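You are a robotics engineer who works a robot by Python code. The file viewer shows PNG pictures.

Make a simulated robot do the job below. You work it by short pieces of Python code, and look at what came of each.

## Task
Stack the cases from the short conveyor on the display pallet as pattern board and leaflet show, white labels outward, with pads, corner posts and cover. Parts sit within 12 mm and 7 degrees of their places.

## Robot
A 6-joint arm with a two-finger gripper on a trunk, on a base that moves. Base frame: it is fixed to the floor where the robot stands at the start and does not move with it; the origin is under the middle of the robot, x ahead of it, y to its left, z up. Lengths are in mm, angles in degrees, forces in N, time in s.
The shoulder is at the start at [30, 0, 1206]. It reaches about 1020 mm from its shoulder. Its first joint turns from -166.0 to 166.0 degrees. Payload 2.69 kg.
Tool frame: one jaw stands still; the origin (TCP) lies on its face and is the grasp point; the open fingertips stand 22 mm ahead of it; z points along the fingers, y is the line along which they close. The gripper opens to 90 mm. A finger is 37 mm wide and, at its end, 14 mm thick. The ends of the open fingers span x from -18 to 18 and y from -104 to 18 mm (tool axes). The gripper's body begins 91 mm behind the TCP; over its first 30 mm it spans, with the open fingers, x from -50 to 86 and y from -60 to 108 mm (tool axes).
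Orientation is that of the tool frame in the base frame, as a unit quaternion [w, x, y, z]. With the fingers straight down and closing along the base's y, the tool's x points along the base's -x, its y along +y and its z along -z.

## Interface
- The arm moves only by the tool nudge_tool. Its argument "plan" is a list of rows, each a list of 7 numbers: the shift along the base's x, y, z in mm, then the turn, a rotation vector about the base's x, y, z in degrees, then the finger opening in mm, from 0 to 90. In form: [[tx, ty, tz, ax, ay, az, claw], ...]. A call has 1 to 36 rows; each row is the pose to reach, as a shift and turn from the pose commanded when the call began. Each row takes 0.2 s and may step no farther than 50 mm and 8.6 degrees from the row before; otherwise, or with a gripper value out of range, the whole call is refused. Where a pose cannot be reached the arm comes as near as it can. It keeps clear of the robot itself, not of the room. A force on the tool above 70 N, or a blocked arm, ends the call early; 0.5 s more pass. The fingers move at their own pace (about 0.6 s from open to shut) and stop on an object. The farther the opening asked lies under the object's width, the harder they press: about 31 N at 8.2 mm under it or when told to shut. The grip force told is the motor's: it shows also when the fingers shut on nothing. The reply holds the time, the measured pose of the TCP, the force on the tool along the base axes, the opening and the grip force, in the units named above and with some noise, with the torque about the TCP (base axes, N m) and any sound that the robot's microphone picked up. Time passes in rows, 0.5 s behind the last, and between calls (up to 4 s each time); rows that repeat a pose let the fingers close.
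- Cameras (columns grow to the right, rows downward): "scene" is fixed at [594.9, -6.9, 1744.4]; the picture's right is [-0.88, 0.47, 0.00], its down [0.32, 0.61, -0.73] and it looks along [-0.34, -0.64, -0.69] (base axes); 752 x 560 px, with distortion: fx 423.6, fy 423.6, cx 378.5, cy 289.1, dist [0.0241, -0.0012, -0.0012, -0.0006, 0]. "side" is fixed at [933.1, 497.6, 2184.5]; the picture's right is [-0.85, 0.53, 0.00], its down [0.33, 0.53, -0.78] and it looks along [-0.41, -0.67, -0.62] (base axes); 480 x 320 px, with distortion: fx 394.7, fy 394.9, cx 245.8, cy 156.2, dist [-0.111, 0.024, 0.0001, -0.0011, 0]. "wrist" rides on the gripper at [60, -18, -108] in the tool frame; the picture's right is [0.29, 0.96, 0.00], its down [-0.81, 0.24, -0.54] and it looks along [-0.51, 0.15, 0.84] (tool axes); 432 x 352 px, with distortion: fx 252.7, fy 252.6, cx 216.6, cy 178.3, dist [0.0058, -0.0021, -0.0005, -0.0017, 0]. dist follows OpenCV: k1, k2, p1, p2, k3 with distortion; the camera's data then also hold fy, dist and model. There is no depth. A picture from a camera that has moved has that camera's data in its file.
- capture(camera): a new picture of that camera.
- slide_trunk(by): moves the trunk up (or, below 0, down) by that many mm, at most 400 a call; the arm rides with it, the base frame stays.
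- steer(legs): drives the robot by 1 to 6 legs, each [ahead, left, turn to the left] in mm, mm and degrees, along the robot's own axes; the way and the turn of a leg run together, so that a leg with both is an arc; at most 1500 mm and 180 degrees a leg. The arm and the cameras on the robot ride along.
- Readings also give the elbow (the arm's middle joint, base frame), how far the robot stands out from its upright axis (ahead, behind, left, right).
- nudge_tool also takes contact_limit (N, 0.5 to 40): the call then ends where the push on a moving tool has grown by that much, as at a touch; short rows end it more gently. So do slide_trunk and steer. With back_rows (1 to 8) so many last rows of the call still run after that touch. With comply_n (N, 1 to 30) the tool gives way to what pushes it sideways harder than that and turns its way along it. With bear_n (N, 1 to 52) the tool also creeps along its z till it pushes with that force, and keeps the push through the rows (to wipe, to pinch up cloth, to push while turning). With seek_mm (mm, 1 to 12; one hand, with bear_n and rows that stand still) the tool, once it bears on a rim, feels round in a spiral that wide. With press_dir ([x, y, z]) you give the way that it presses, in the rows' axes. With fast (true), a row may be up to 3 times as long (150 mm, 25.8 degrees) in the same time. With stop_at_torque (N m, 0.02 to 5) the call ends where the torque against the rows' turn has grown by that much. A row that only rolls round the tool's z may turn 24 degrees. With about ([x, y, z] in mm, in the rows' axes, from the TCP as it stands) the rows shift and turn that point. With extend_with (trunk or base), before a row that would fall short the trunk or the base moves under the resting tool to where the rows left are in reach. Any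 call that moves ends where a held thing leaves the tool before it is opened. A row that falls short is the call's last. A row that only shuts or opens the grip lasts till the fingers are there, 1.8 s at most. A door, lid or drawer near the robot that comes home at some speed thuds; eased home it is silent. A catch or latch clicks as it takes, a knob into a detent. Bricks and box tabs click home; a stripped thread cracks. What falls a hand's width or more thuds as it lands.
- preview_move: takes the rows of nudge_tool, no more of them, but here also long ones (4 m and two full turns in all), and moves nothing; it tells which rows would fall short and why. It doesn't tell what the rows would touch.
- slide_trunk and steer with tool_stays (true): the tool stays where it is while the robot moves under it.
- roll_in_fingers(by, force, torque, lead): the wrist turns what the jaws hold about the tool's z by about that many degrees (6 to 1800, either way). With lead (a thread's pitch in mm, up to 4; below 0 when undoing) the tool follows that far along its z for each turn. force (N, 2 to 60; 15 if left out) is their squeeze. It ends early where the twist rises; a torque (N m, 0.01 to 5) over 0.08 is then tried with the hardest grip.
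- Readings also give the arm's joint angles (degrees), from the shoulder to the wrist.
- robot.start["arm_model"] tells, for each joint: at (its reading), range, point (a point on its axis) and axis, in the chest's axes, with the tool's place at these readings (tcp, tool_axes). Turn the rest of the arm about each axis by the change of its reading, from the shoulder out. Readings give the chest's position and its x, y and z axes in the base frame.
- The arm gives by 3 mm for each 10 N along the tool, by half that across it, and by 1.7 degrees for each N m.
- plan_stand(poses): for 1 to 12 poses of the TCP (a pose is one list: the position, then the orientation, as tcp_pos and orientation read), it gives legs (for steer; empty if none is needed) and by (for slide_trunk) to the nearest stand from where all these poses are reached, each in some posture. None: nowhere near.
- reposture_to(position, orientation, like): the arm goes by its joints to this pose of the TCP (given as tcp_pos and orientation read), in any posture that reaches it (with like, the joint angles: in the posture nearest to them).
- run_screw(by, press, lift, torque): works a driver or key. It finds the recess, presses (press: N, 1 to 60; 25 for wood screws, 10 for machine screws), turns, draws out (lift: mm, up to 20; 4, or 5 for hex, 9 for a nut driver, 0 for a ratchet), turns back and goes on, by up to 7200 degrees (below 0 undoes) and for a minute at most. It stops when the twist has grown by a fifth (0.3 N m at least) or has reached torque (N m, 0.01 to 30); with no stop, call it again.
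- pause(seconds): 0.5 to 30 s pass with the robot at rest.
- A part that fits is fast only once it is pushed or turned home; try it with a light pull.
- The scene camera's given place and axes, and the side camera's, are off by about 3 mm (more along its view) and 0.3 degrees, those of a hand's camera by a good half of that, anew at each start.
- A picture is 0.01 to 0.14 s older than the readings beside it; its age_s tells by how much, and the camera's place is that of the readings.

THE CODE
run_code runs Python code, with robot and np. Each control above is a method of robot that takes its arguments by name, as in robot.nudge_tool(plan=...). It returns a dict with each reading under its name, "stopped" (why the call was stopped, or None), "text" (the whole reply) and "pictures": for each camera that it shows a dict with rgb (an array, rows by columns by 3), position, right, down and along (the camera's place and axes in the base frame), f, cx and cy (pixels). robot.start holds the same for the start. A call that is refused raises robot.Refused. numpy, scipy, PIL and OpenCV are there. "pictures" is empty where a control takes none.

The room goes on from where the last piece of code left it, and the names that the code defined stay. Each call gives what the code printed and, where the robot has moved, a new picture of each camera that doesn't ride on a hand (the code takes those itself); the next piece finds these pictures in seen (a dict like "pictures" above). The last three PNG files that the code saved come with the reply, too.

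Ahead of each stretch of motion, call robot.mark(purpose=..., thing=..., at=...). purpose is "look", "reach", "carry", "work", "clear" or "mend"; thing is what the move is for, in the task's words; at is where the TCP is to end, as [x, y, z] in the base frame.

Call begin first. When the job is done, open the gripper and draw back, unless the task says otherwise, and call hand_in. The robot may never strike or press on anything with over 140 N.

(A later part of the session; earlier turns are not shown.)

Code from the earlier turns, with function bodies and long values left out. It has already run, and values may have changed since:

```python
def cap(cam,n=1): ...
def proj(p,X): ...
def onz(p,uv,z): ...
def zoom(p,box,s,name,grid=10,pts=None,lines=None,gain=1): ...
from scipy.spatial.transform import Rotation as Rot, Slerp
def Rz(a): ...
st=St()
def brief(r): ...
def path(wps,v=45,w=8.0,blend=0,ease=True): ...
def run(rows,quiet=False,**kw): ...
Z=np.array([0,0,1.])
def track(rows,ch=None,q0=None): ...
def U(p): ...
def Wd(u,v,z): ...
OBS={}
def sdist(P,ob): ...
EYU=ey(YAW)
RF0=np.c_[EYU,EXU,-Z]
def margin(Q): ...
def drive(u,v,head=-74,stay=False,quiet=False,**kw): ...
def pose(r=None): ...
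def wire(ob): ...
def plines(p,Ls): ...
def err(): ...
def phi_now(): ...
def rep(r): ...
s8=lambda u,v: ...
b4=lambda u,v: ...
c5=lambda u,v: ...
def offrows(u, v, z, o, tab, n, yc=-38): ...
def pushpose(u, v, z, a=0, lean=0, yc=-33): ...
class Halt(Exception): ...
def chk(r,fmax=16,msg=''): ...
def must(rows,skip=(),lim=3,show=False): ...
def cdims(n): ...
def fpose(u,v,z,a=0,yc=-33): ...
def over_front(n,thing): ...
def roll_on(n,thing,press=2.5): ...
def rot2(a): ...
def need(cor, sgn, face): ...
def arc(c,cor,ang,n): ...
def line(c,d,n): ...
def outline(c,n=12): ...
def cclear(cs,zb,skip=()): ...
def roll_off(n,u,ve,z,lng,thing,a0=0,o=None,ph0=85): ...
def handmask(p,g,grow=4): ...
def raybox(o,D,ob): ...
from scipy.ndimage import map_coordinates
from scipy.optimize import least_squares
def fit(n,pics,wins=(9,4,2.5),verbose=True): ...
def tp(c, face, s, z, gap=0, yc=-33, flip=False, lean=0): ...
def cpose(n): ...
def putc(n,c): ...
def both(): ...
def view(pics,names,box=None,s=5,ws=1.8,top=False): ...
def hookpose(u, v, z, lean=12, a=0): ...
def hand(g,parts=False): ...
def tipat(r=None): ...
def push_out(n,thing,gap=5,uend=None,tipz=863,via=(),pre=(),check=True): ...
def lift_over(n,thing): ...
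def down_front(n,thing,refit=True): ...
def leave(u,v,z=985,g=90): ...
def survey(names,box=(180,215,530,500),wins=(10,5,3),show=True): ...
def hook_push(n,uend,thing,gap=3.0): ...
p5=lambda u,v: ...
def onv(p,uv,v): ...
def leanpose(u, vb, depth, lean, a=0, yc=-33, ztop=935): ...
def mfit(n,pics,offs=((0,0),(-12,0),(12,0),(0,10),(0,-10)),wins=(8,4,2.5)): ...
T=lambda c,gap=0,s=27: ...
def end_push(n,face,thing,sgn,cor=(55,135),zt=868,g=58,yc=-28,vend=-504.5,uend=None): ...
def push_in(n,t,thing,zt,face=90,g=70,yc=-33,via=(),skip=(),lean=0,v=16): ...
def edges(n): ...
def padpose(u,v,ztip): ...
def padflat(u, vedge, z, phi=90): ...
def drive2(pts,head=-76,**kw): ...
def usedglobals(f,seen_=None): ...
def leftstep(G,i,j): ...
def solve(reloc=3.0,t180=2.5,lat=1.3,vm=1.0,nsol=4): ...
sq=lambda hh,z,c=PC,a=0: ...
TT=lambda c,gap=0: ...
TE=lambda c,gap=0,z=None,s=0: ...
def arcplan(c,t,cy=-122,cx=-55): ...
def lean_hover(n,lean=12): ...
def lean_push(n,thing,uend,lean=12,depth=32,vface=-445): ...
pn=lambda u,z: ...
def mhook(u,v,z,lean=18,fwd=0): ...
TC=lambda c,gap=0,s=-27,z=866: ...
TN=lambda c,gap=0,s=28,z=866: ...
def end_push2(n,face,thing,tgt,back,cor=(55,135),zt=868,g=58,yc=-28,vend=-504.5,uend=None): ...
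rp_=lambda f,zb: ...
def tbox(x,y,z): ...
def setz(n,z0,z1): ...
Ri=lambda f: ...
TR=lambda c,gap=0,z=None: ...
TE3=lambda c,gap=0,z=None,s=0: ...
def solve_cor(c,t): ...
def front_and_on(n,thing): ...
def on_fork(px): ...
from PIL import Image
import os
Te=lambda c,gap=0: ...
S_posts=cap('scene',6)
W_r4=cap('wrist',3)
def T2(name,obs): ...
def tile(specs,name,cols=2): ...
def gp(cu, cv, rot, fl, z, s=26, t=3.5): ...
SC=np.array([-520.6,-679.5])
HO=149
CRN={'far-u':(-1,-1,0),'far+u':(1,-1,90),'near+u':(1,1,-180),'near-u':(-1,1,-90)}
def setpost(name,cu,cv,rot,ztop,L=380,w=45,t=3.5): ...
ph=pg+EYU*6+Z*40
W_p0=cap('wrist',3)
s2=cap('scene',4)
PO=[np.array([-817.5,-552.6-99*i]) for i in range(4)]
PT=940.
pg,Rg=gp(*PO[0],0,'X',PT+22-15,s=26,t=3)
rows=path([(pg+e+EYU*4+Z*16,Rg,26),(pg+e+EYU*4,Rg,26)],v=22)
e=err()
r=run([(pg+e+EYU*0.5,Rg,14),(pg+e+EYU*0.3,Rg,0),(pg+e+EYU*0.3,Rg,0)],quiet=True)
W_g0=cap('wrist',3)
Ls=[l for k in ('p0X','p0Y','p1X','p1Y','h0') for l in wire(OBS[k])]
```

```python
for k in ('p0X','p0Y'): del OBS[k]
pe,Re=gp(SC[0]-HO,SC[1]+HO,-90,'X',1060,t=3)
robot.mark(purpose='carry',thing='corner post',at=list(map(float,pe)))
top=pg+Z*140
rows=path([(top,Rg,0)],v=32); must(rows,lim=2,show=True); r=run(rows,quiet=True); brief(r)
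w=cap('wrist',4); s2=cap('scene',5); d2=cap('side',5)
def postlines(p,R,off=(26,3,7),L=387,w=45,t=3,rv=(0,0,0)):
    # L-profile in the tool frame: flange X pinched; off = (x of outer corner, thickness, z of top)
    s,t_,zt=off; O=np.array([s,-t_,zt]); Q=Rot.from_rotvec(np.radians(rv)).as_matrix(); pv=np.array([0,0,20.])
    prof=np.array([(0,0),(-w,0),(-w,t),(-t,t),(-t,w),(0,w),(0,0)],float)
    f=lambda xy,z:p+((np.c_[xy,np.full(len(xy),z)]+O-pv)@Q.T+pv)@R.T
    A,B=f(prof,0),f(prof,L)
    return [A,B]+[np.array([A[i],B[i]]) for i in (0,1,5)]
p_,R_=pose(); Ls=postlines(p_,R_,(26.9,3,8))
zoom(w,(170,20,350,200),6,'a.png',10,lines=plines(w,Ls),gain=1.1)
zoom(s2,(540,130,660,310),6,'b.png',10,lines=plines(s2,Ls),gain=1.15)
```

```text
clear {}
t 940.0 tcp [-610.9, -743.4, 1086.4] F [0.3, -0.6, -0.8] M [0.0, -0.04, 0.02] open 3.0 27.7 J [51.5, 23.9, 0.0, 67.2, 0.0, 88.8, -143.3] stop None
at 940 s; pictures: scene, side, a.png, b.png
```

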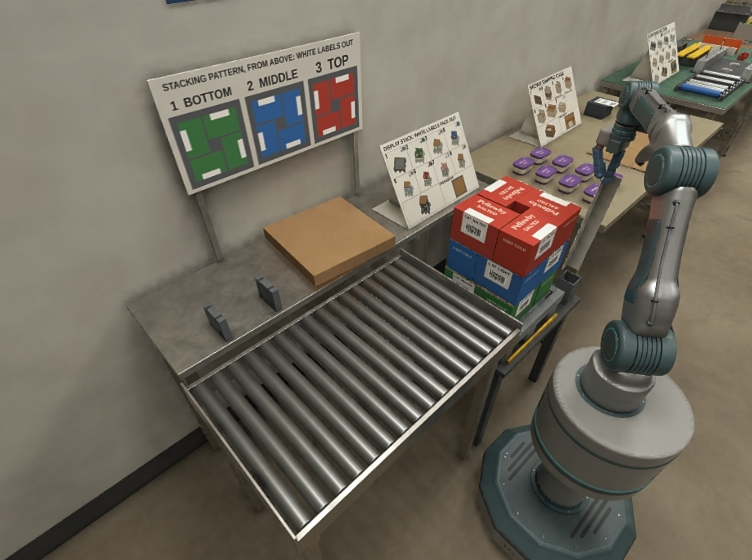

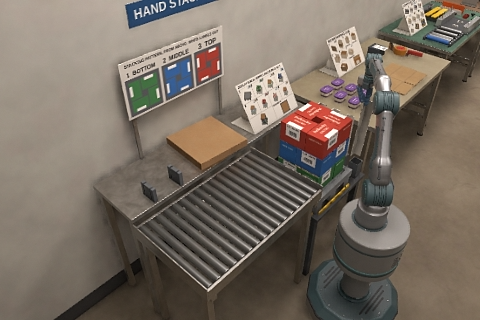

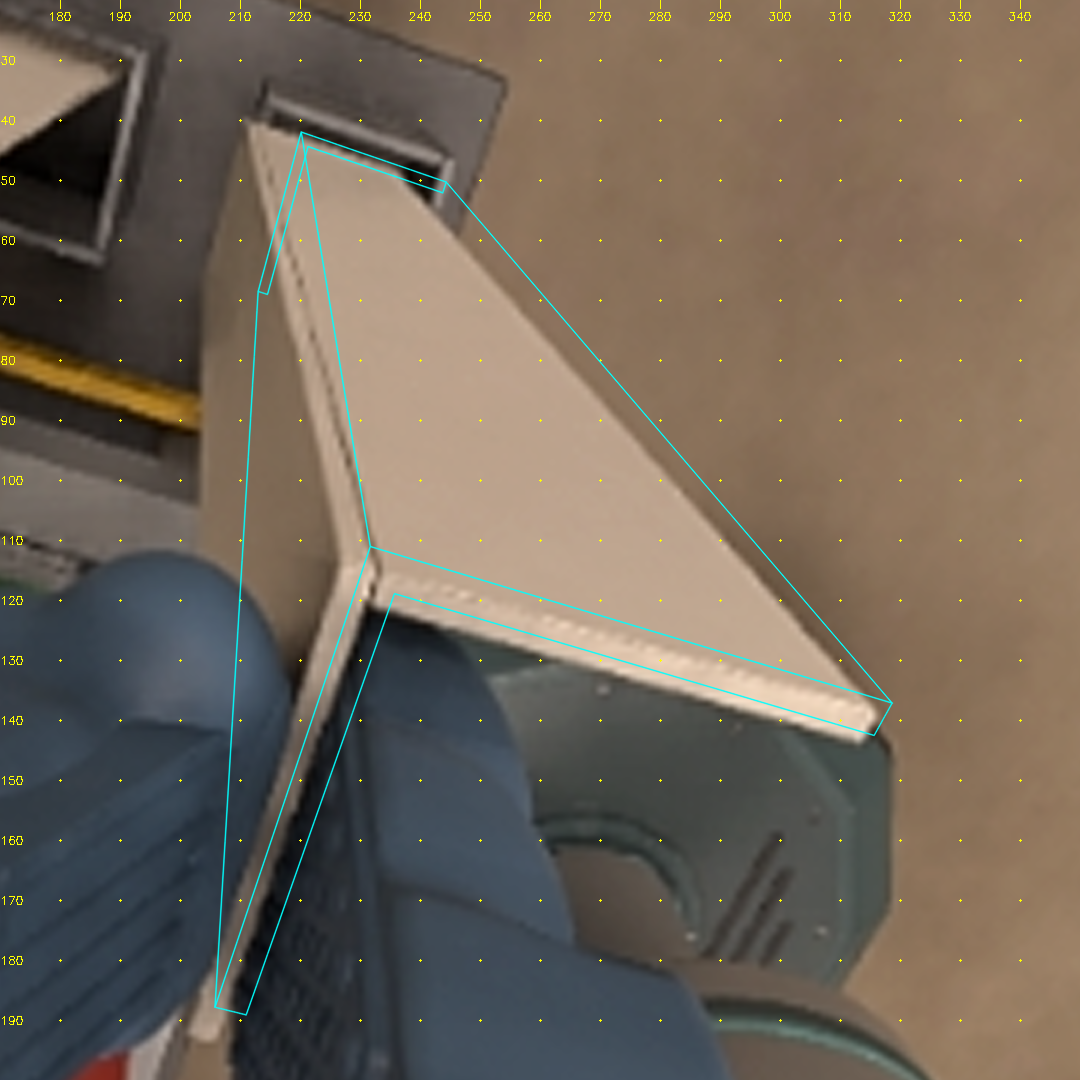

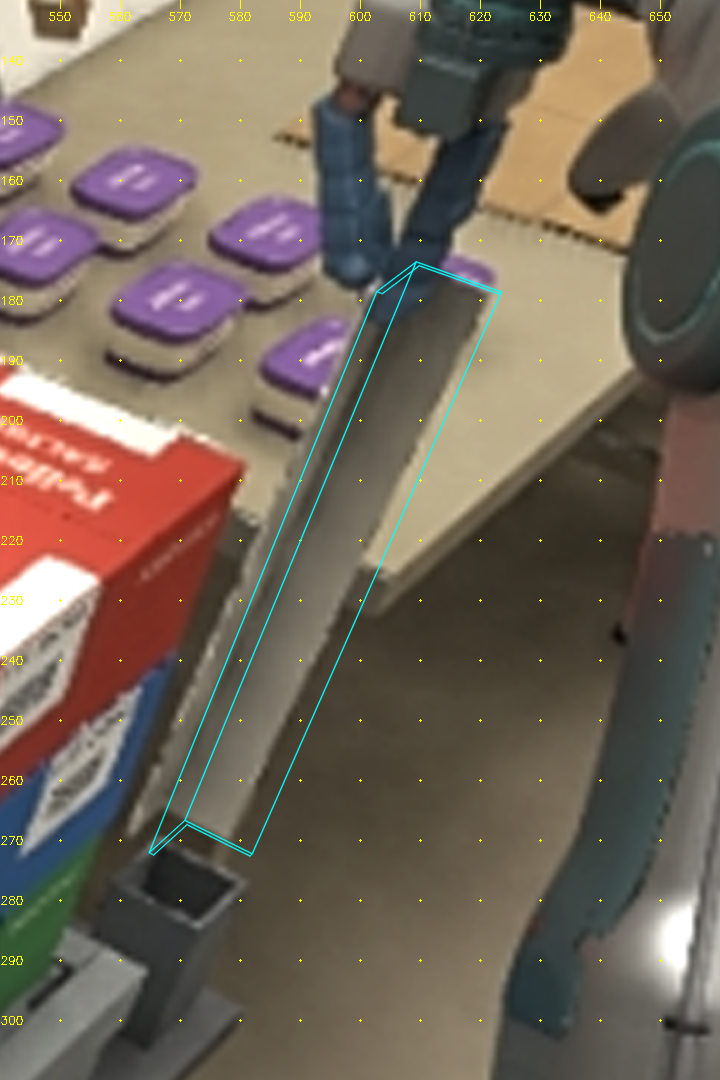

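```python
tile([(w,(195,30,250,80),12,1.3),(s2,(552,250,592,290),15,1.4)],'a.png')
PW=45.;PTK=3.
PP={'tc':(0,0,0),'tY':(0,PW,0),'tYi':(-PTK,PW,0),'tX':(-PW,0,0),'tXi':(-PW,PTK,0),'bc':(0,0,1),'bY':(0,PW,1),'bX':(-PW,0,1)}
def ppt(x,k,L):
    a=np.array(PP[k],float); a[2]*=L; return x[:3]+Rot.from_rotvec(np.radians(x[3:6])).as_matrix()@a
def pfit(obs,p,R,L=None,x0=(26,-3,8,2,0,0,387)):
    def f(x):
        LL=L or x[6]; return np.r_[np.concatenate([(proj(pic,p+R@ppt(x,k,LL))[0]-uv)*wt for pic,k,uv,wt in obs]),(x[6]-387)*.01]
    s=least_squares(f,np.array(x0,float)); print('  post in hand',s.x.round(2),'res',f(s.x)[:-1].round(1)); return s.x
obs=[(w,'tc',(226.8,113.5),1),(w,'tY',(317,138.5),1),(w,'tYi',(313.5,143.5),1),(w,'tX',(202,192),1),(w,'tXi',(206.3,193),1),(w,'bc',(211.3,40.3),2),(w,'bY',(236.5,49.3),2),(w,'bX',(204.2,66),1)]
x=pfit(obs,p_,R_)
x=pfit(obs+[(s2,'bX',(561.5,270),1),(s2,'bY',(578,270.5),1),(s2,'tY',(622,179),1)],p_,R_)
```

```text
post in hand [ 26.9  -5.3   3.3   1.9  -0.2  -0.  381.5] res [ 0.5 -0.6 -0.4 -0.   0.   0.5 -0.6 -0.   0.5  0.2  0.3  0.1 -0.5 -1.   0.4  1.6]
  post in hand [ 26.7  -5.2   3.8   1.9  -0.3  -0.  388.5] res [ 0.6 -0.4 -0.7  0.  -0.2  0.5 -0.4 -0.2  0.6  0.   0.6  0.4 -0.9 -1.   0.6  1.3 -0.4 -0.2  0.1 -0.2  1.1 -1.4]
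at 940 s; pictures: a.png
```

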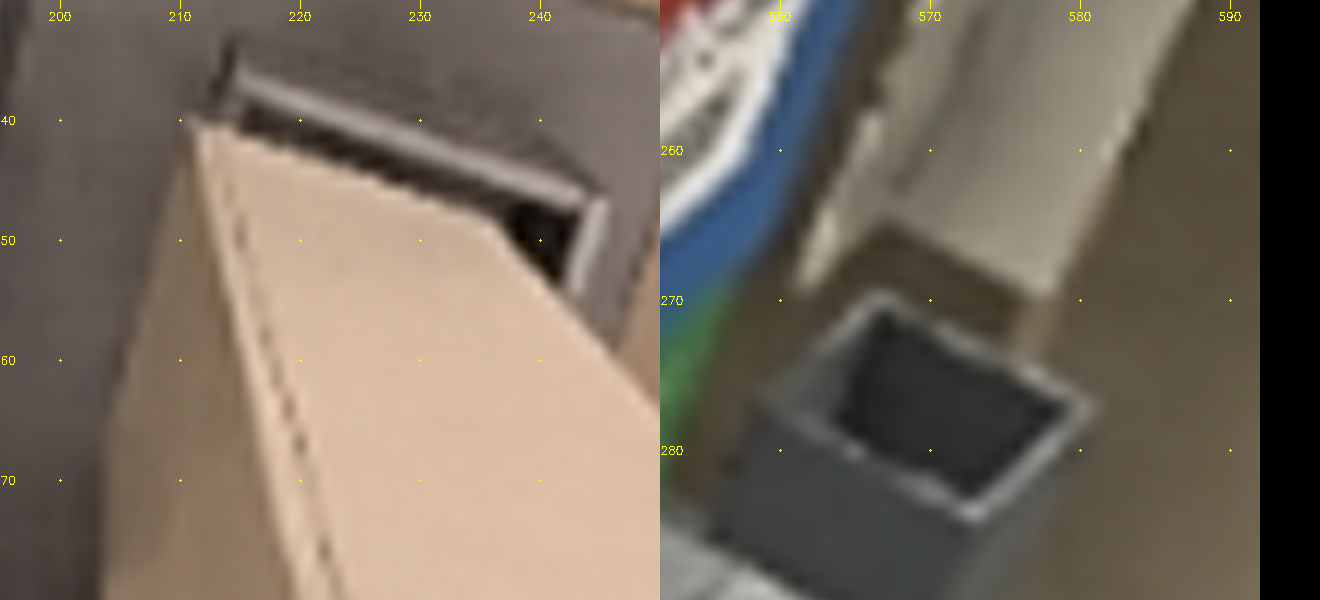

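```python
PX=x.copy()
def ptool(cu,cv,zb,rot,x=None):
    x=PX if x is None else x
    Rt=Rz(rot+90)@RF0@Rot.from_rotvec(np.radians(x[3:6])).as_matrix().T
    return Wd(cu,cv,zb)-Rt@ppt(x,'bc',x[6]),Rt,0
def ppts(x):
    Q=Rot.from_rotvec(np.radians(x[3:6])).as_matrix()
    prof=np.array([(0,0),(-22,0),(-45,0),(-45,3),(-22,3),(-3,3),(-3,22),(-3,45),(0,45),(0,22)],float)
    return np.vstack([np.c_[prof,np.full(10,z)] for z in np.linspace(0,x[6],14)])@Q.T+x[:3]
def pclear(rows,x=None,lim=25):
    x=PX if x is None else x; Pt=ppts(x); res={}; prev=(st.p,st.R)
    for i,(p,R,g) in enumerate(rows):
        for f in (.33,.67,1):
            pp=prev[0]+(p-prev[0])*f; RR=Rot.from_rotvec(Rot.from_matrix(R@prev[1].T).as_rotvec()*f).as_matrix()@prev[1]; P=U(pp+Pt@RR.T)
            for k,ob in OBS.items():
                d=sdist(P,ob).min()
                if d<lim and d<res.get(k,(1e9,))[0]: res[k]=(round(float(d),1),i)
        prev=(p,R)
    return res
def pnow(x=None):
    x=PX if x is None else x; p,R=pose(); return U(p+R@ppt(x,'bc',x[6])),U(p+R@ppt(x,'tc',x[6]))
print(pnow())
TG={'near-u':np.array([-669.6,-531.2])}; t=TG['near-u']
rows=path([ptool(-770,-530,696,-45),ptool(t[0]-22,t[1]+14,694,-90),ptool(t[0]-1,t[1]+1,681,-90)],v=34,w=8,blend=0.8)
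must(rows,lim=2,show=True); print(pclear(rows),margin(track(rows)),len(rows))
```

```text
(array([-817.2, -564. ,  694.3]), array([-818.8, -551.2, 1082.6]))
  clear {('21', 'F'): (17.6, 13)}
{'pallet': (9.0, 13), '12': (6.8, 13), '21': (6.3, 13), '22': (8.1, 13), 'pad1': (13.0, 13), 'pad2': (10.2, 13)} (26, 5, 83, 0) 14
at 940 s; pictures: scene, side
```

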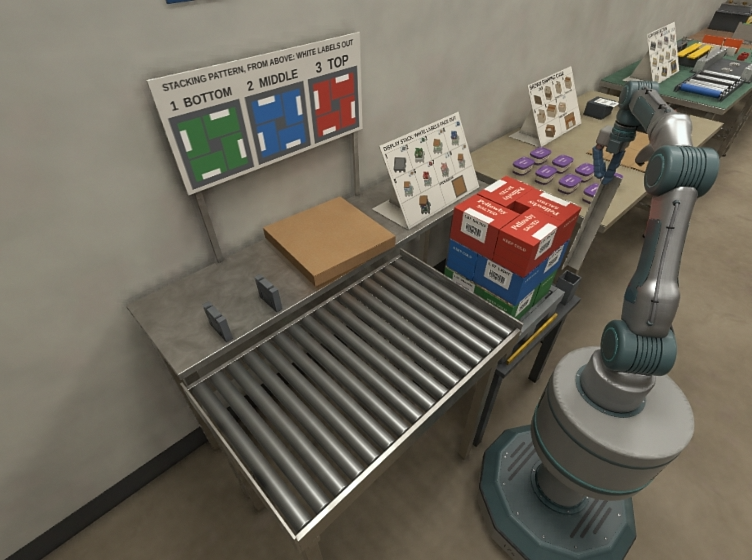

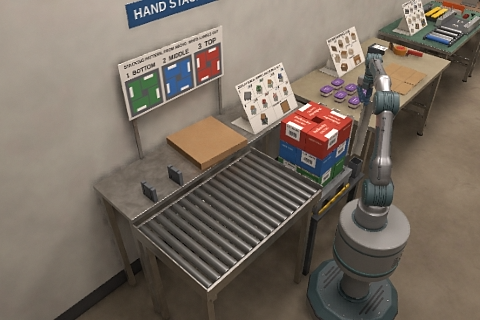

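```python
r=run(rows,quiet=True); brief(r); chk(r,4); print(pnow())
w=cap('wrist',5); s2=cap('scene',5)
def plin(x=None):
    x=PX if x is None else x; p,R=pose(); Q=Rot.from_rotvec(np.radians(x[3:6])).as_matrix()
    prof=np.array([(0,0),(-45,0),(-45,3),(-3,3),(-3,45),(0,45),(0,0)],float)
    f=lambda z:p+(np.c_[prof,np.full(7,z)]@Q.T+x[:3])@R.T
    return [f(0),f(x[6])]
def slotl(t,rot,z=672.5,c=2.0):
    prof=np.array([(-c,-c),(45+c,-c),(45+c,3+c),(3+c,3+c),(3+c,45+c),(-c,45+c),(-c,-c)],float)
    q=t+prof@rot2(rot).T; return np.array([Wd(a,b,z) for a,b in q])
zoom(w,(190,25,255,85),12,'t1.png',5,gain=1.5); zoom(w,(190,25,255,85),12,'t2.png',5,gain=1.5,lines=plines(w,plin()+[slotl(t,-90)]))
Image.fromarray(np.hstack([np.array(Image.open('t1.png')),np.array(Image.open('t2.png'))])).save('a.png'); os.remove('t1.png'); os.remove('t2.png')
zoom(w,(0,0,432,352),2.2,'b.png',40,gain=1.1)
zoom(s2,(525,270,585,320),12,'c.png',10,gain=1.4)
```

```text
t 943.1 tcp [-486.4, -717.7, 1073.1] F [1.2, 0.2, -0.4] M [0.0, 0.02, 0.0] open 3.0 27.5 J [42.4, 11.3, 0.0, 87.2, 1.3, 82.9, -44.7] stop None
(array([-670.1, -528.8,  680.7]), array([-670.4, -529.1, 1069.3]))
at 943 s; pictures: scene, side, a.png, b.png, c.png
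```

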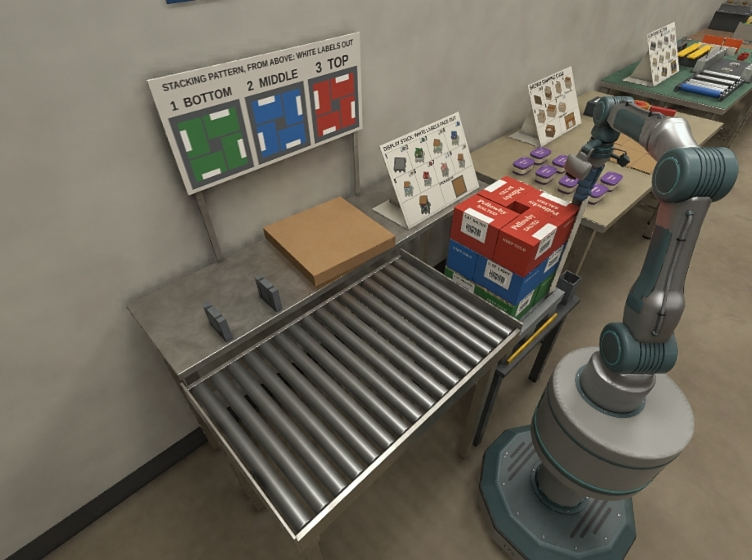

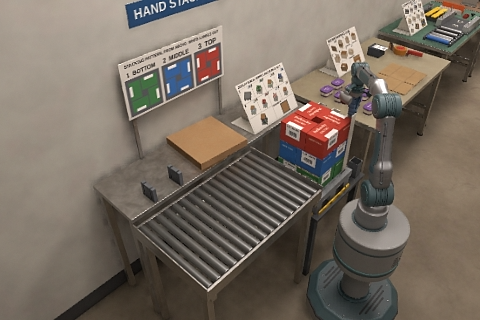

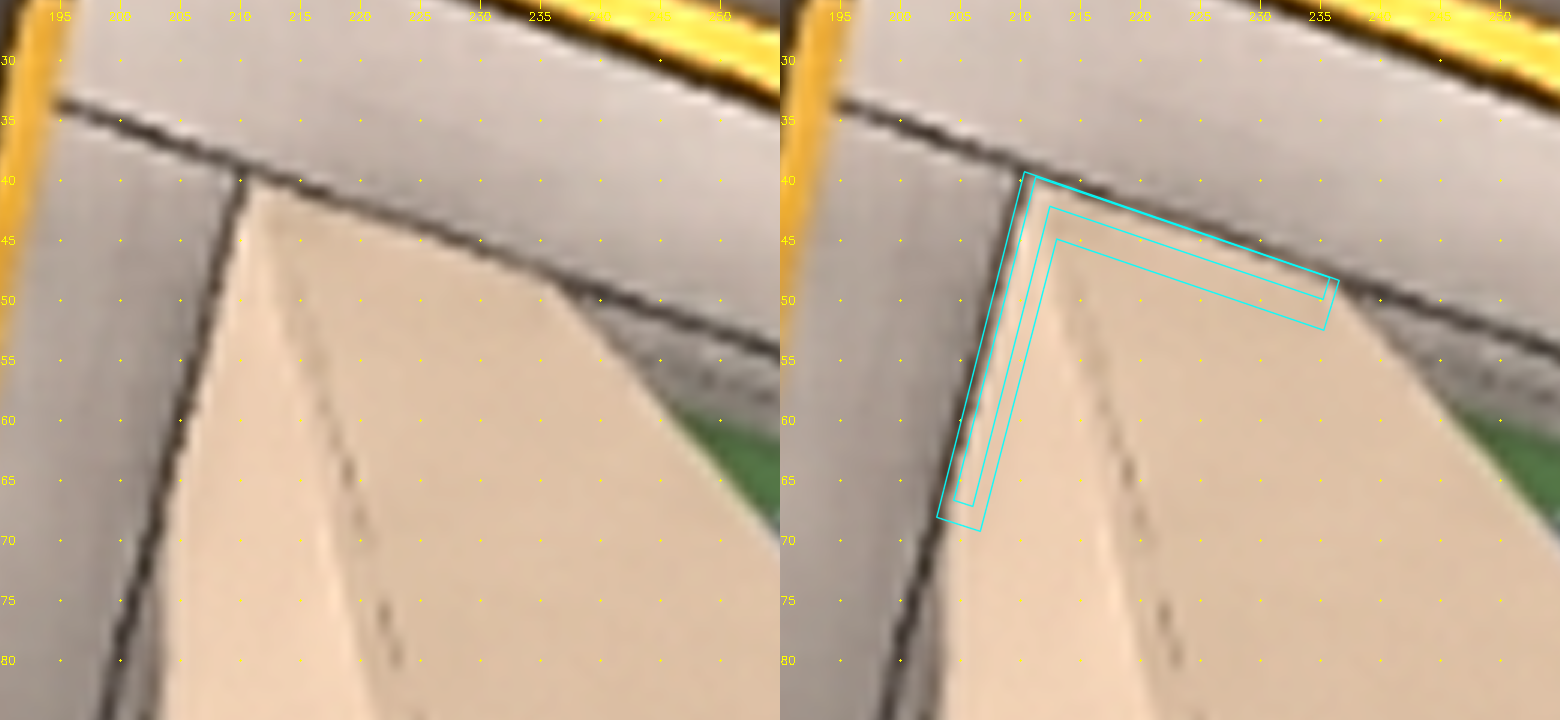

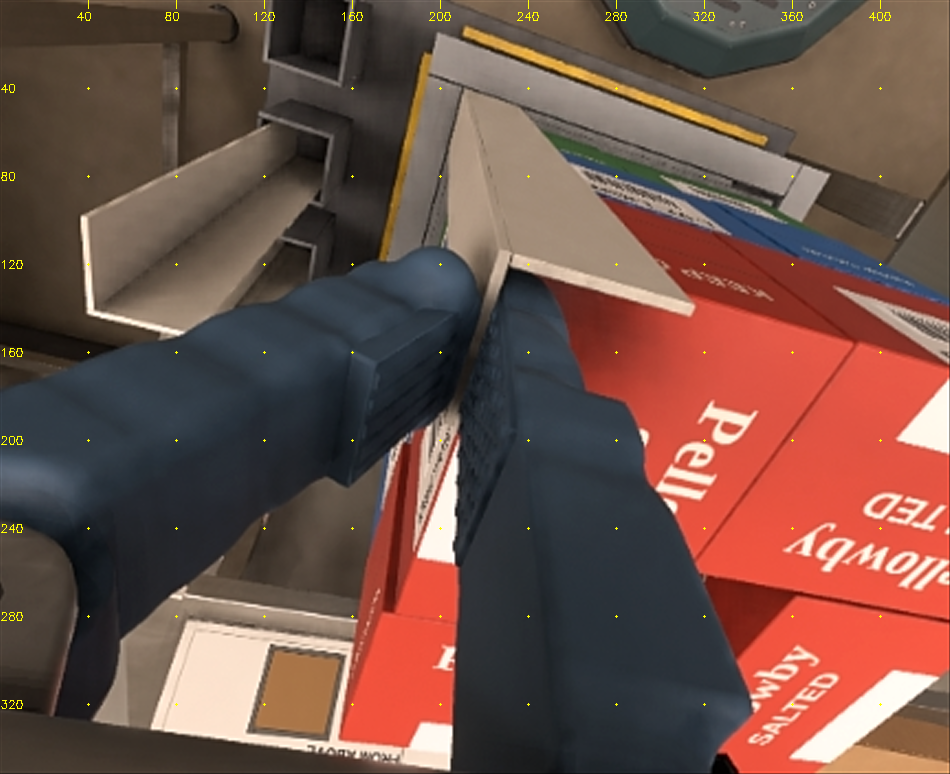

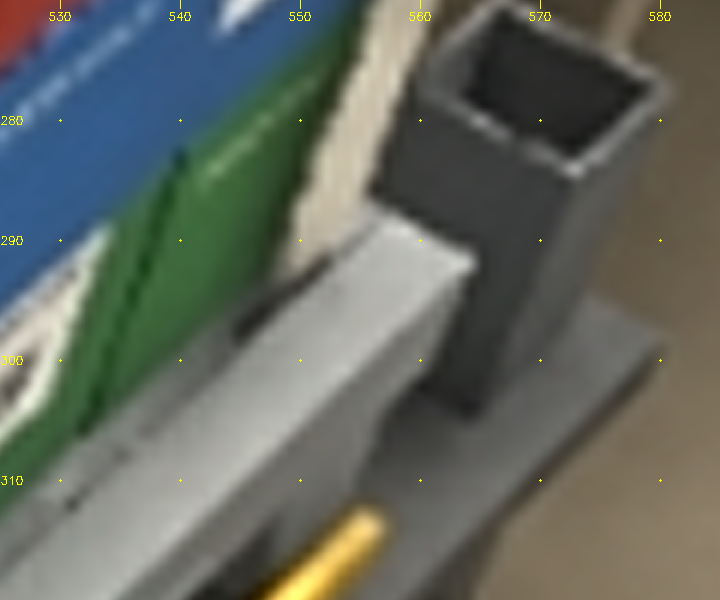

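```python
def strips(w,rot,zp=672.5,plot=None):
    b,tp_=pnow(); cam=U(w['position']); g=w['rgb'].astype(float).mean(2); out=[]; d=np.arange(-14,10.01,.25); profs=[]
    k=(cam[2]-zp)/(cam[2]-b[2]); bp=cam[:2]+(b[:2]-cam[:2])*k      # foot corner as seen on the pallet's plane
    for al,nn in (((1,0),(0,1)),((0,1),(1,0))):
        al=rot2(rot)@np.array(al); nn=rot2(rot)@np.array(nn); pr=[]
        for s_ in np.arange(8,38,2.):
            X=np.array([Wd(*(bp+al*s_+nn*x_),zp) for x_ in d]); pr.append(map_coordinates(g,proj(w,X)[:,::-1].T,order=3,mode='nearest'))
        pr=np.mean(pr,0); profs.append(pr); j=pr[8:-8].argmin()+8; gr=np.gradient(pr)
        lo=max(0,j-28); a_=lo+gr[lo:j].argmin(); b_=j+gr[j:j+28].argmax()
        par=(bp-b[:2])@nn
        print('  inward',nn.round(0),'rim edge %.1f  darkest %.1f  post edge %.1f (parallax %.1f)'%(d[a_],d[j],d[b_],par),'levels',pr[[max(0,a_-10),j,min(len(d)-1,b_+10)]].round(0)); out.append((d[a_],d[j],d[b_],par))
    return out,d,profs
o,d,profs=strips(w,-90)
for pr in profs: print(pr[30:78:2].round(0))
print(d[30:78:2])
```

```text
inward [1. 0.] rim edge -3.2  darkest -2.0  post edge -0.5 (parallax 0.3) levels [ 96.  55. 139.]
  inward [ 0. -1.] rim edge -1.8  darkest -0.8  post edge 0.2 (parallax 0.5) levels [109.  67. 129.]
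[ 97.  96.  96.  97.  96.  91.  82.  70.  59.  55.  61.  77.  99. 120. 134. 141. 142. 139. 137. 136. 136. 137. 137. 137.]
[115. 113. 112. 110. 109. 109. 111. 111. 105.  93.  78.  68.  69.  82. 101. 118. 128. 131. 130. 128. 127. 127. 127. 127.]
[-6.5 -6.  -5.5 -5.  -4.5 -4.  -3.5 -3.  -2.5 -2.  -1.5 -1.  -0.5  0.   0.5  1.   1.5  2.   2.5  3.   3.5  4.   4.5  5. ]
at 943 s; pictures: none, as the robot has not moved
```

```python
p0=st.p.copy()
rows=[(p0-EYU*1.0-Z*dz_,st.R,0) for dz_ in (2,5,8,11,14,17,20,22)]
r=run(rows,quiet=True,contact_limit=2.5); brief(r); print(pnow())
w=cap('wrist',4); s2=cap('scene',5)
tile([(w,(190,25,255,85),10,1.5),(s2,(525,270,585,320),12,1.4)],'a.png'); zoom(w,(0,0,432,352),2.2,'b.png',40,gain=1.1)
```

```text
t 945.2 tcp [-487.8, -720.4, 1055.9] F [-0.6, -0.4, 0.7] M [-0.02, 0.01, 0.01] open 3.0 28.0 J [42.5, 11.8, 0.0, 89.2, 1.4, 80.5, -44.9] stop stopped in row 8: the force on the tool changed by as much as was asked; the commanded pose now lies on the row's line, as far along as the tool got
(array([-670.8, -532.9,  663.4]), array([-672.6, -531.4, 1051.9]))
at 945 s; pictures: scene, side, a.png, b.png
```

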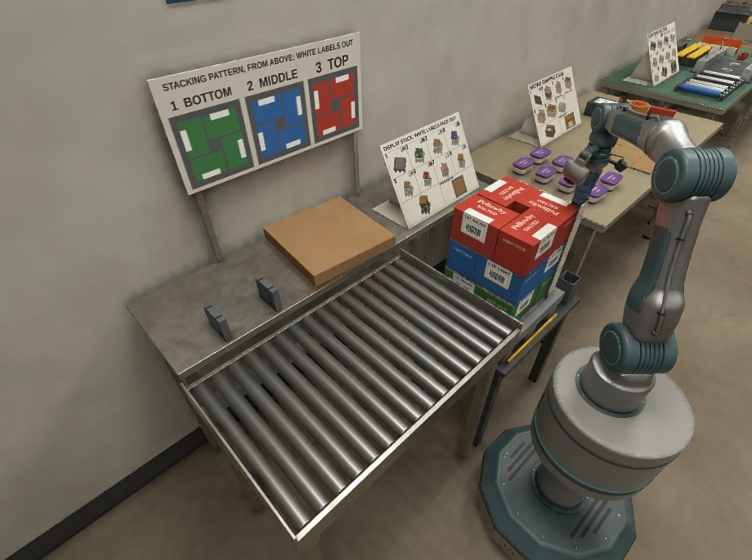

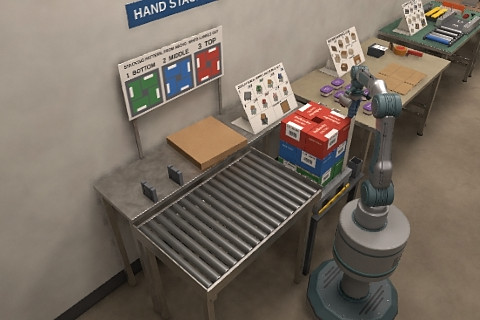

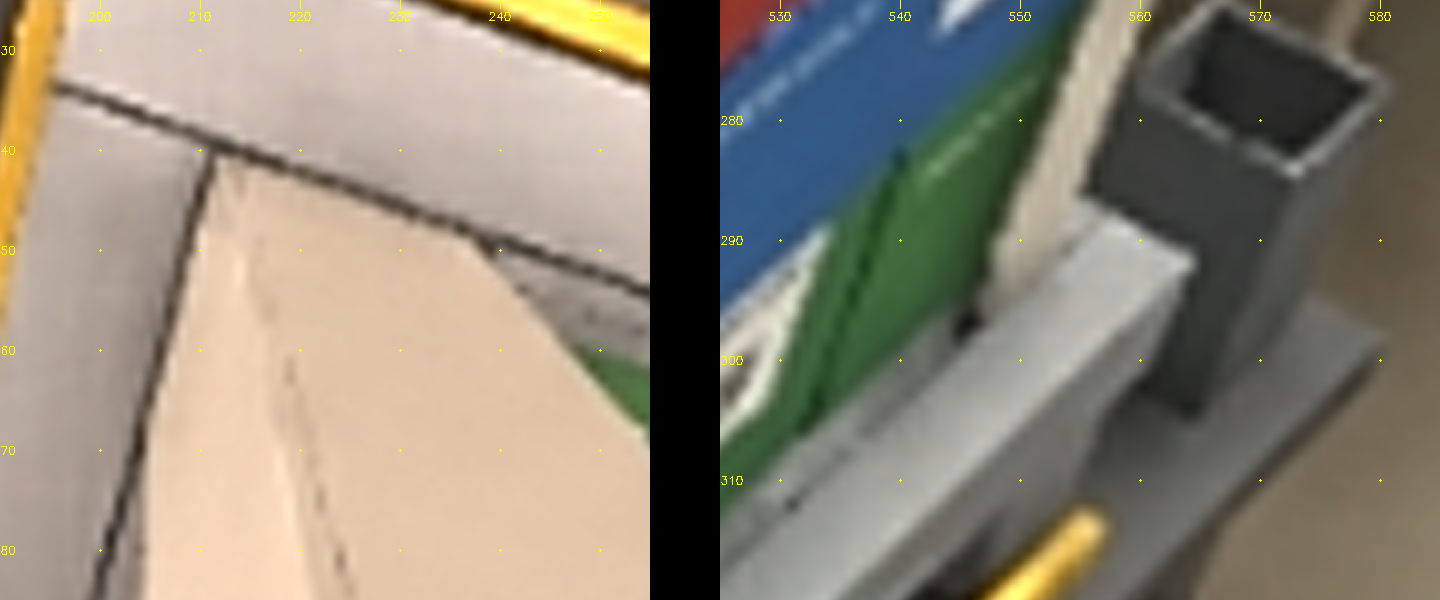

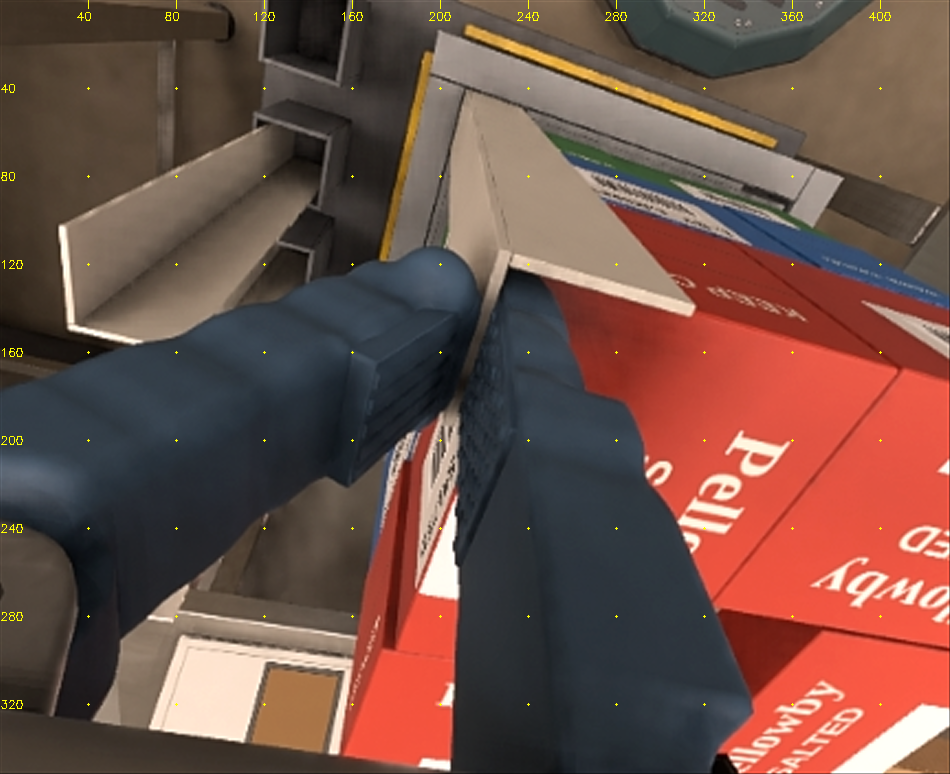

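```python
robot.mark(purpose='clear',thing='corner post',at=list(map(float,st.p+Z*45)))
p0=st.p+Z*0.8
r=run([(p0,st.R,9),(p0,st.R,9)],quiet=True); brief(r)
w2=cap('wrist',4); s3=cap('scene',5)
tile([(w,(170,20,340,200),4,1.1),(w2,(170,20,340,200),4,1.1)],'a.png'); tile([(s2,(540,170,610,240),10,1.3),(s3,(540,170,610,240),10,1.3)],'b.png')
```

```text
t 945.9 tcp [-487.9, -720.5, 1056.2] F [-0.4, -0.1, 0.2] M [-0.04, 0.0, 0.03] open 8.0 0.0 J [42.5, 11.9, 0.0, 89.1, 1.4, 80.6, -44.9] stop None
at 947 s; pictures: scene, side, a.png, b.png
```

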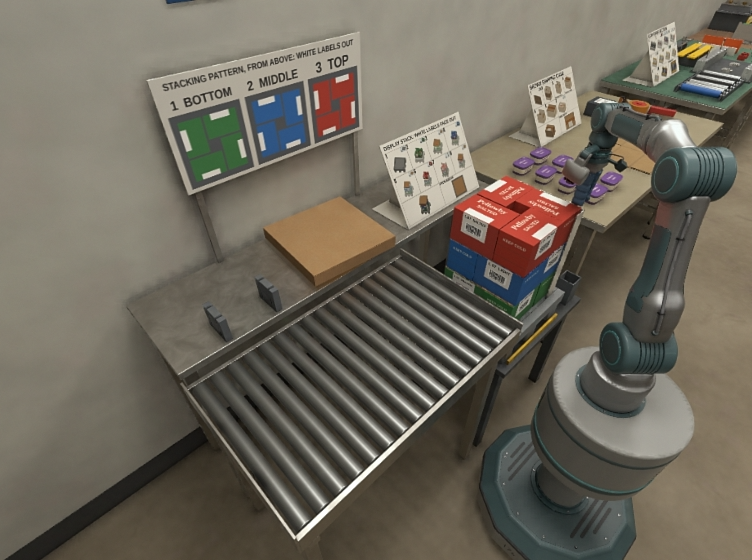

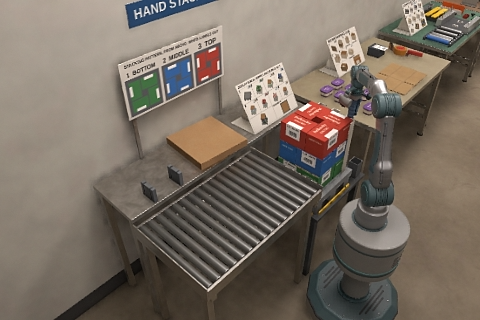

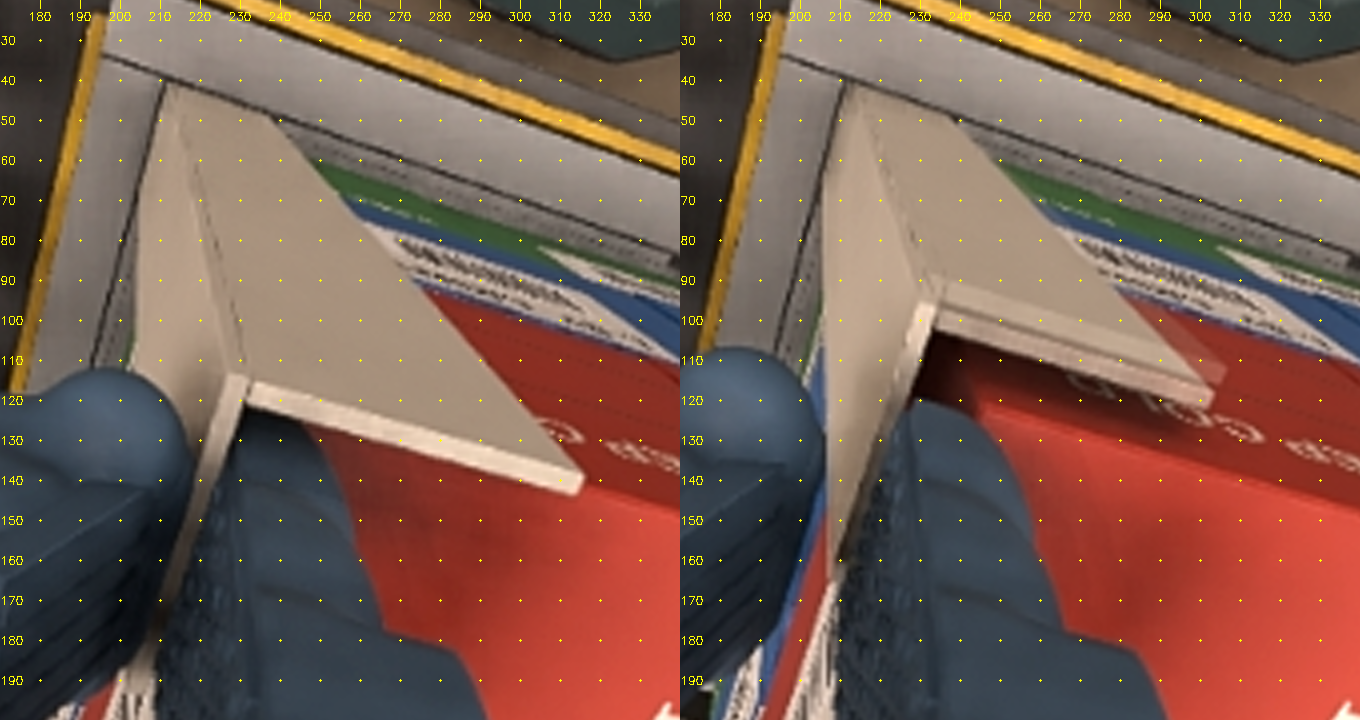

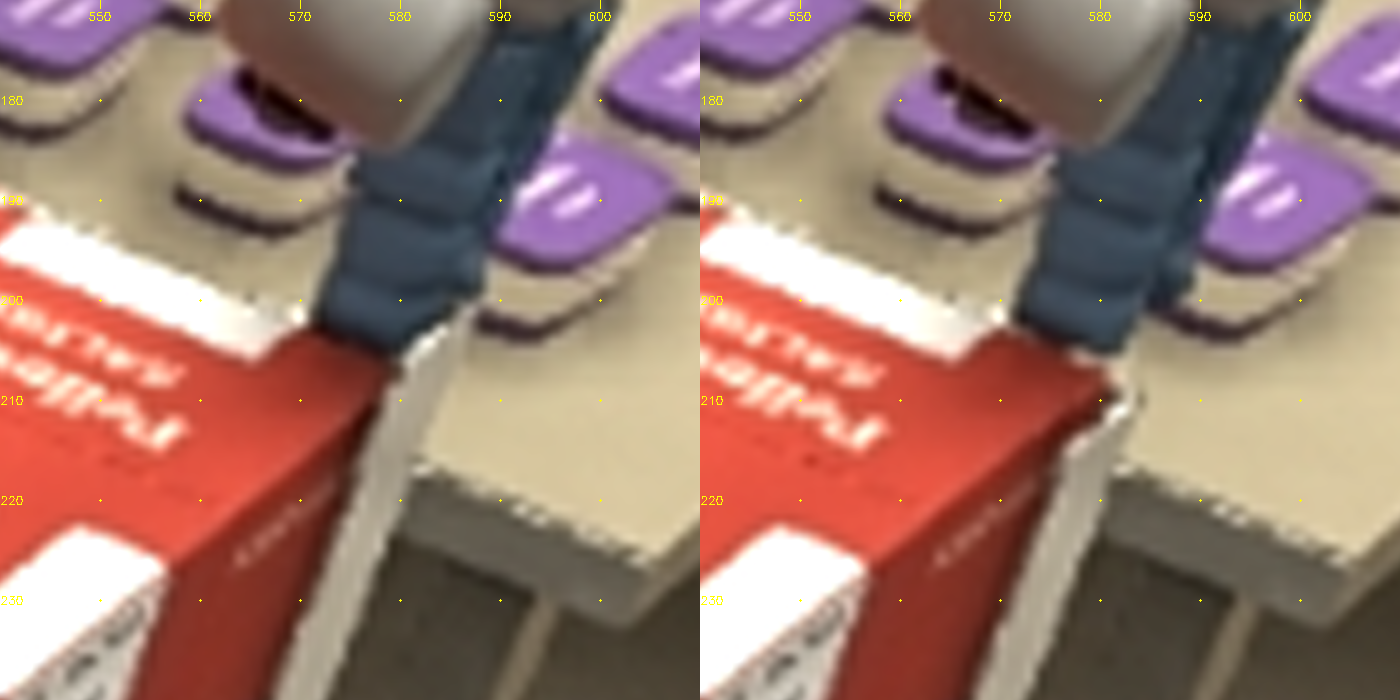

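```python
w2=cap('wrist',4); s3=cap('scene',5)
tile([(w2,(190,80,320,180),6,1.1),(s3,(555,190,600,235),13,1.2)],'a.png')
for z in (1020,1025,1030,1035): print(z,U(onz(w2,[(229.5,95.5),(303.5,117.5),(206.5,163)],z))[:,:2].round(1).tolist())
T2('corner',[(w2,(229.5,95.5)),(s3,(584,209.5))])
```

```text
1020 [[-667.4, -531.9], [-621.3, -531.7], [-668.1, -576.8]]
1025 [[-668.2, -530.8], [-623.7, -530.6], [-668.9, -574.1]]
1030 [[-669.0, -529.7], [-626.1, -529.5], [-669.7, -571.4]]
1035 [[-669.8, -528.6], [-628.6, -528.3], [-670.5, -568.7]]
corner [-667.  -534.  1019.7] [[np.float64(-0.5), np.float64(3.6)], [np.float64(0.6), np.float64(0.3)]]
at 947 s; pictures: a.png
```

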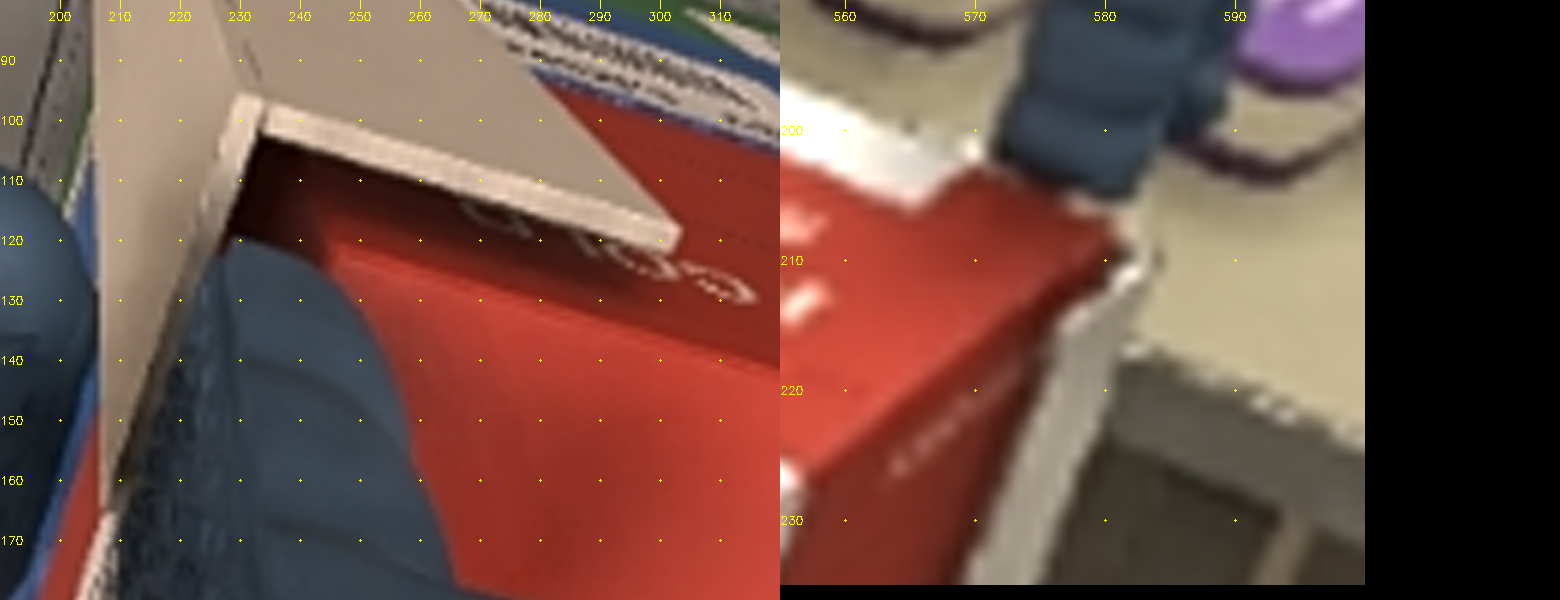

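```python
setpost('q0',-668,-531.5,-90,1022,L=350,t=3)
PO[1]=np.array([-817.3,-651.0])
def post_reach(i,vias=()):
    pg,Rg=gp(*PO[i],0,'X',PT+22-15,s=26,t=3)
    robot.mark(purpose='reach',thing='corner post',at=list(map(float,pg)))
    rows=path(list(vias)+[(pg+EYU*5+Z*70,Rg,26),(pg+EYU*5+Z*26,Rg,26)],v=42,w=8.3,blend=0.7); must(rows,lim=1.5,show=True); print(margin(track(rows)))
    r=run(rows,quiet=True); chk(r,4); w=cap('wrist',3)
    Ls=[l for k in ('p%dX'%i,'p%dY'%i) for l in wire(OBS[k])]
    zoom(w,(170,20,350,200),5.5,'a.png',10,lines=plines(w,Ls),gain=1.1); return w
setpost('p1',*PO[1],0,PT,L=387,t=3)
w=post_reach(1,[(st.p+Z*28,st.R,16),(Wd(-735,-590,1085),Rz(35)@RF0,26)])
```

```text
clear {('21', 'F'): (7.2, 0), ('q0X', 'F'): (18.8, 0), ('q0Y', 'F'): (19.7, 0), ('21', 'M'): (19.6, 0), ('p1X', 'F'): (12.1, 14), ('p1Y', 'F'): (12.1, 14), ('p2Y', 'M'): (16.8, 14)}
(28, 5, 78, 0)
at 950 s; pictures: scene, side, a.png
```

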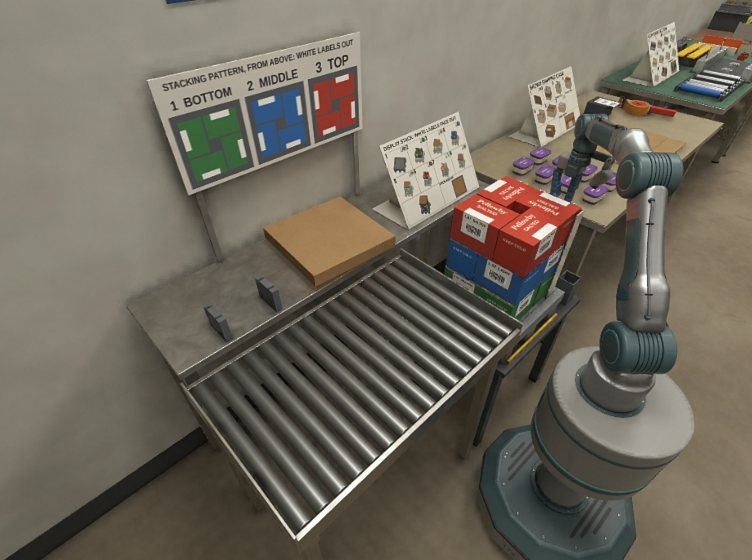

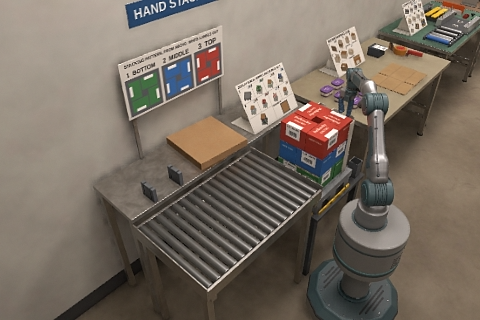

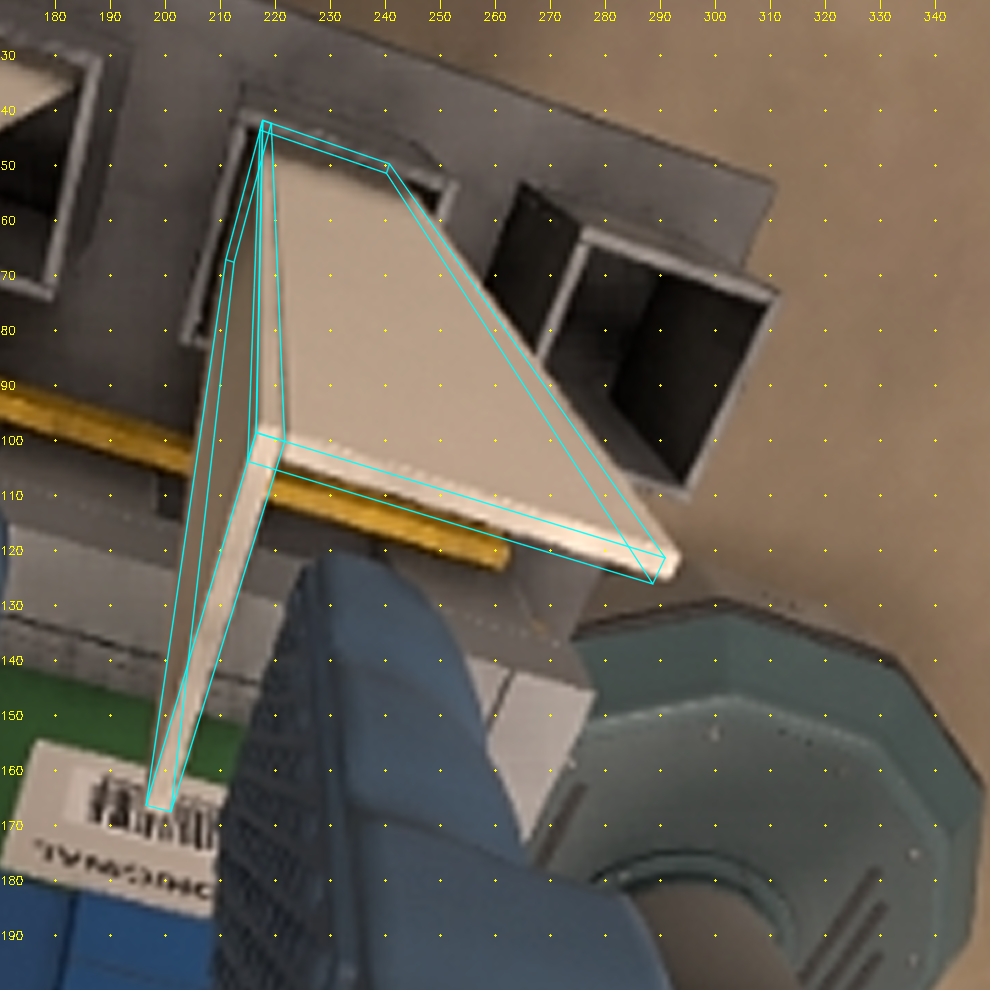

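```python
def post_pick(i,key):
    pg,Rg=gp(*PO[i],0,'X',PT+22-14,s=26.5,t=3.6); Rg=ptool(0,0,0,0)[1]; e=err()
    rows=path([(pg+e+EYU*3.5+Z*14,Rg,26),(pg+e+EYU*3,Rg,20)],v=22); must(rows,lim=1,show=True)
    r=run(rows,quiet=True); chk(r,3); e=err()
    r=run([(pg+e+EYU*0.3,Rg,10),(pg+e,Rg,0),(pg+e,Rg,0)],quiet=True); brief(r); print(U(r['tcp_pos']),pnow())
    if not 1.5<r['opening']<5: raise Halt('grip')
    for k in ('p%dX'%i,'p%dY'%i): del OBS[k]
    robot.mark(purpose='carry',thing='corner post',at=list(map(float,ptool(*TG[key],664,CRN[key][2])[0])))
    rows=path([(pg+Z*138,Rg,0)],v=32); must(rows,lim=2); r=run(rows,quiet=True); brief(r); chk(r,4)
    w=cap('wrist',4); zoom(w,(170,20,350,200),5.5,'a.png',10,lines=plines(w,plin()),gain=1.1); return w
TG['near-u']=np.array([-670.1,-530.5]); TG['near+u']=np.array([-372.3,-530.8]); TG['far+u']=np.array([-372.3,-828.]); TG['far-u']=np.array([-670.1,-828.])
w=post_pick(1,'near+u')
```

```text
clear {('p1X', 'F'): (3.0, 2), ('p1Y', 'F'): (6.0, 1), ('p2Y', 'M'): (15.9, 2), ('p1X', 'M'): (13.9, 2), ('p1Y', 'M'): (15.3, 2)}
t 952.1 tcp [-579.4, -839.6, 948.9] F [0.1, 0.1, 0.5] M [0.0, -0.01, 0.0] open 2.9 28.1 J [43.5, 35.8, 0.0, 68.8, -1.6, 76.3, -135.0] stop None
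[-788.4 -647.4  948.9] (array([-815.5, -652.2,  556.6]), array([-815.1, -652.3,  945.1]))
t 953.8 tcp [-581.7, -839.5, 1083.8] F [0.8, 0.3, -0.7] M [-0.01, 0.01, 0.0] open 2.9 28.1 J [43.6, 37.1, 0.0, 45.6, -1.5, 98.1, -135.7] stop None
at 954 s; pictures: scene, side, a.png
```

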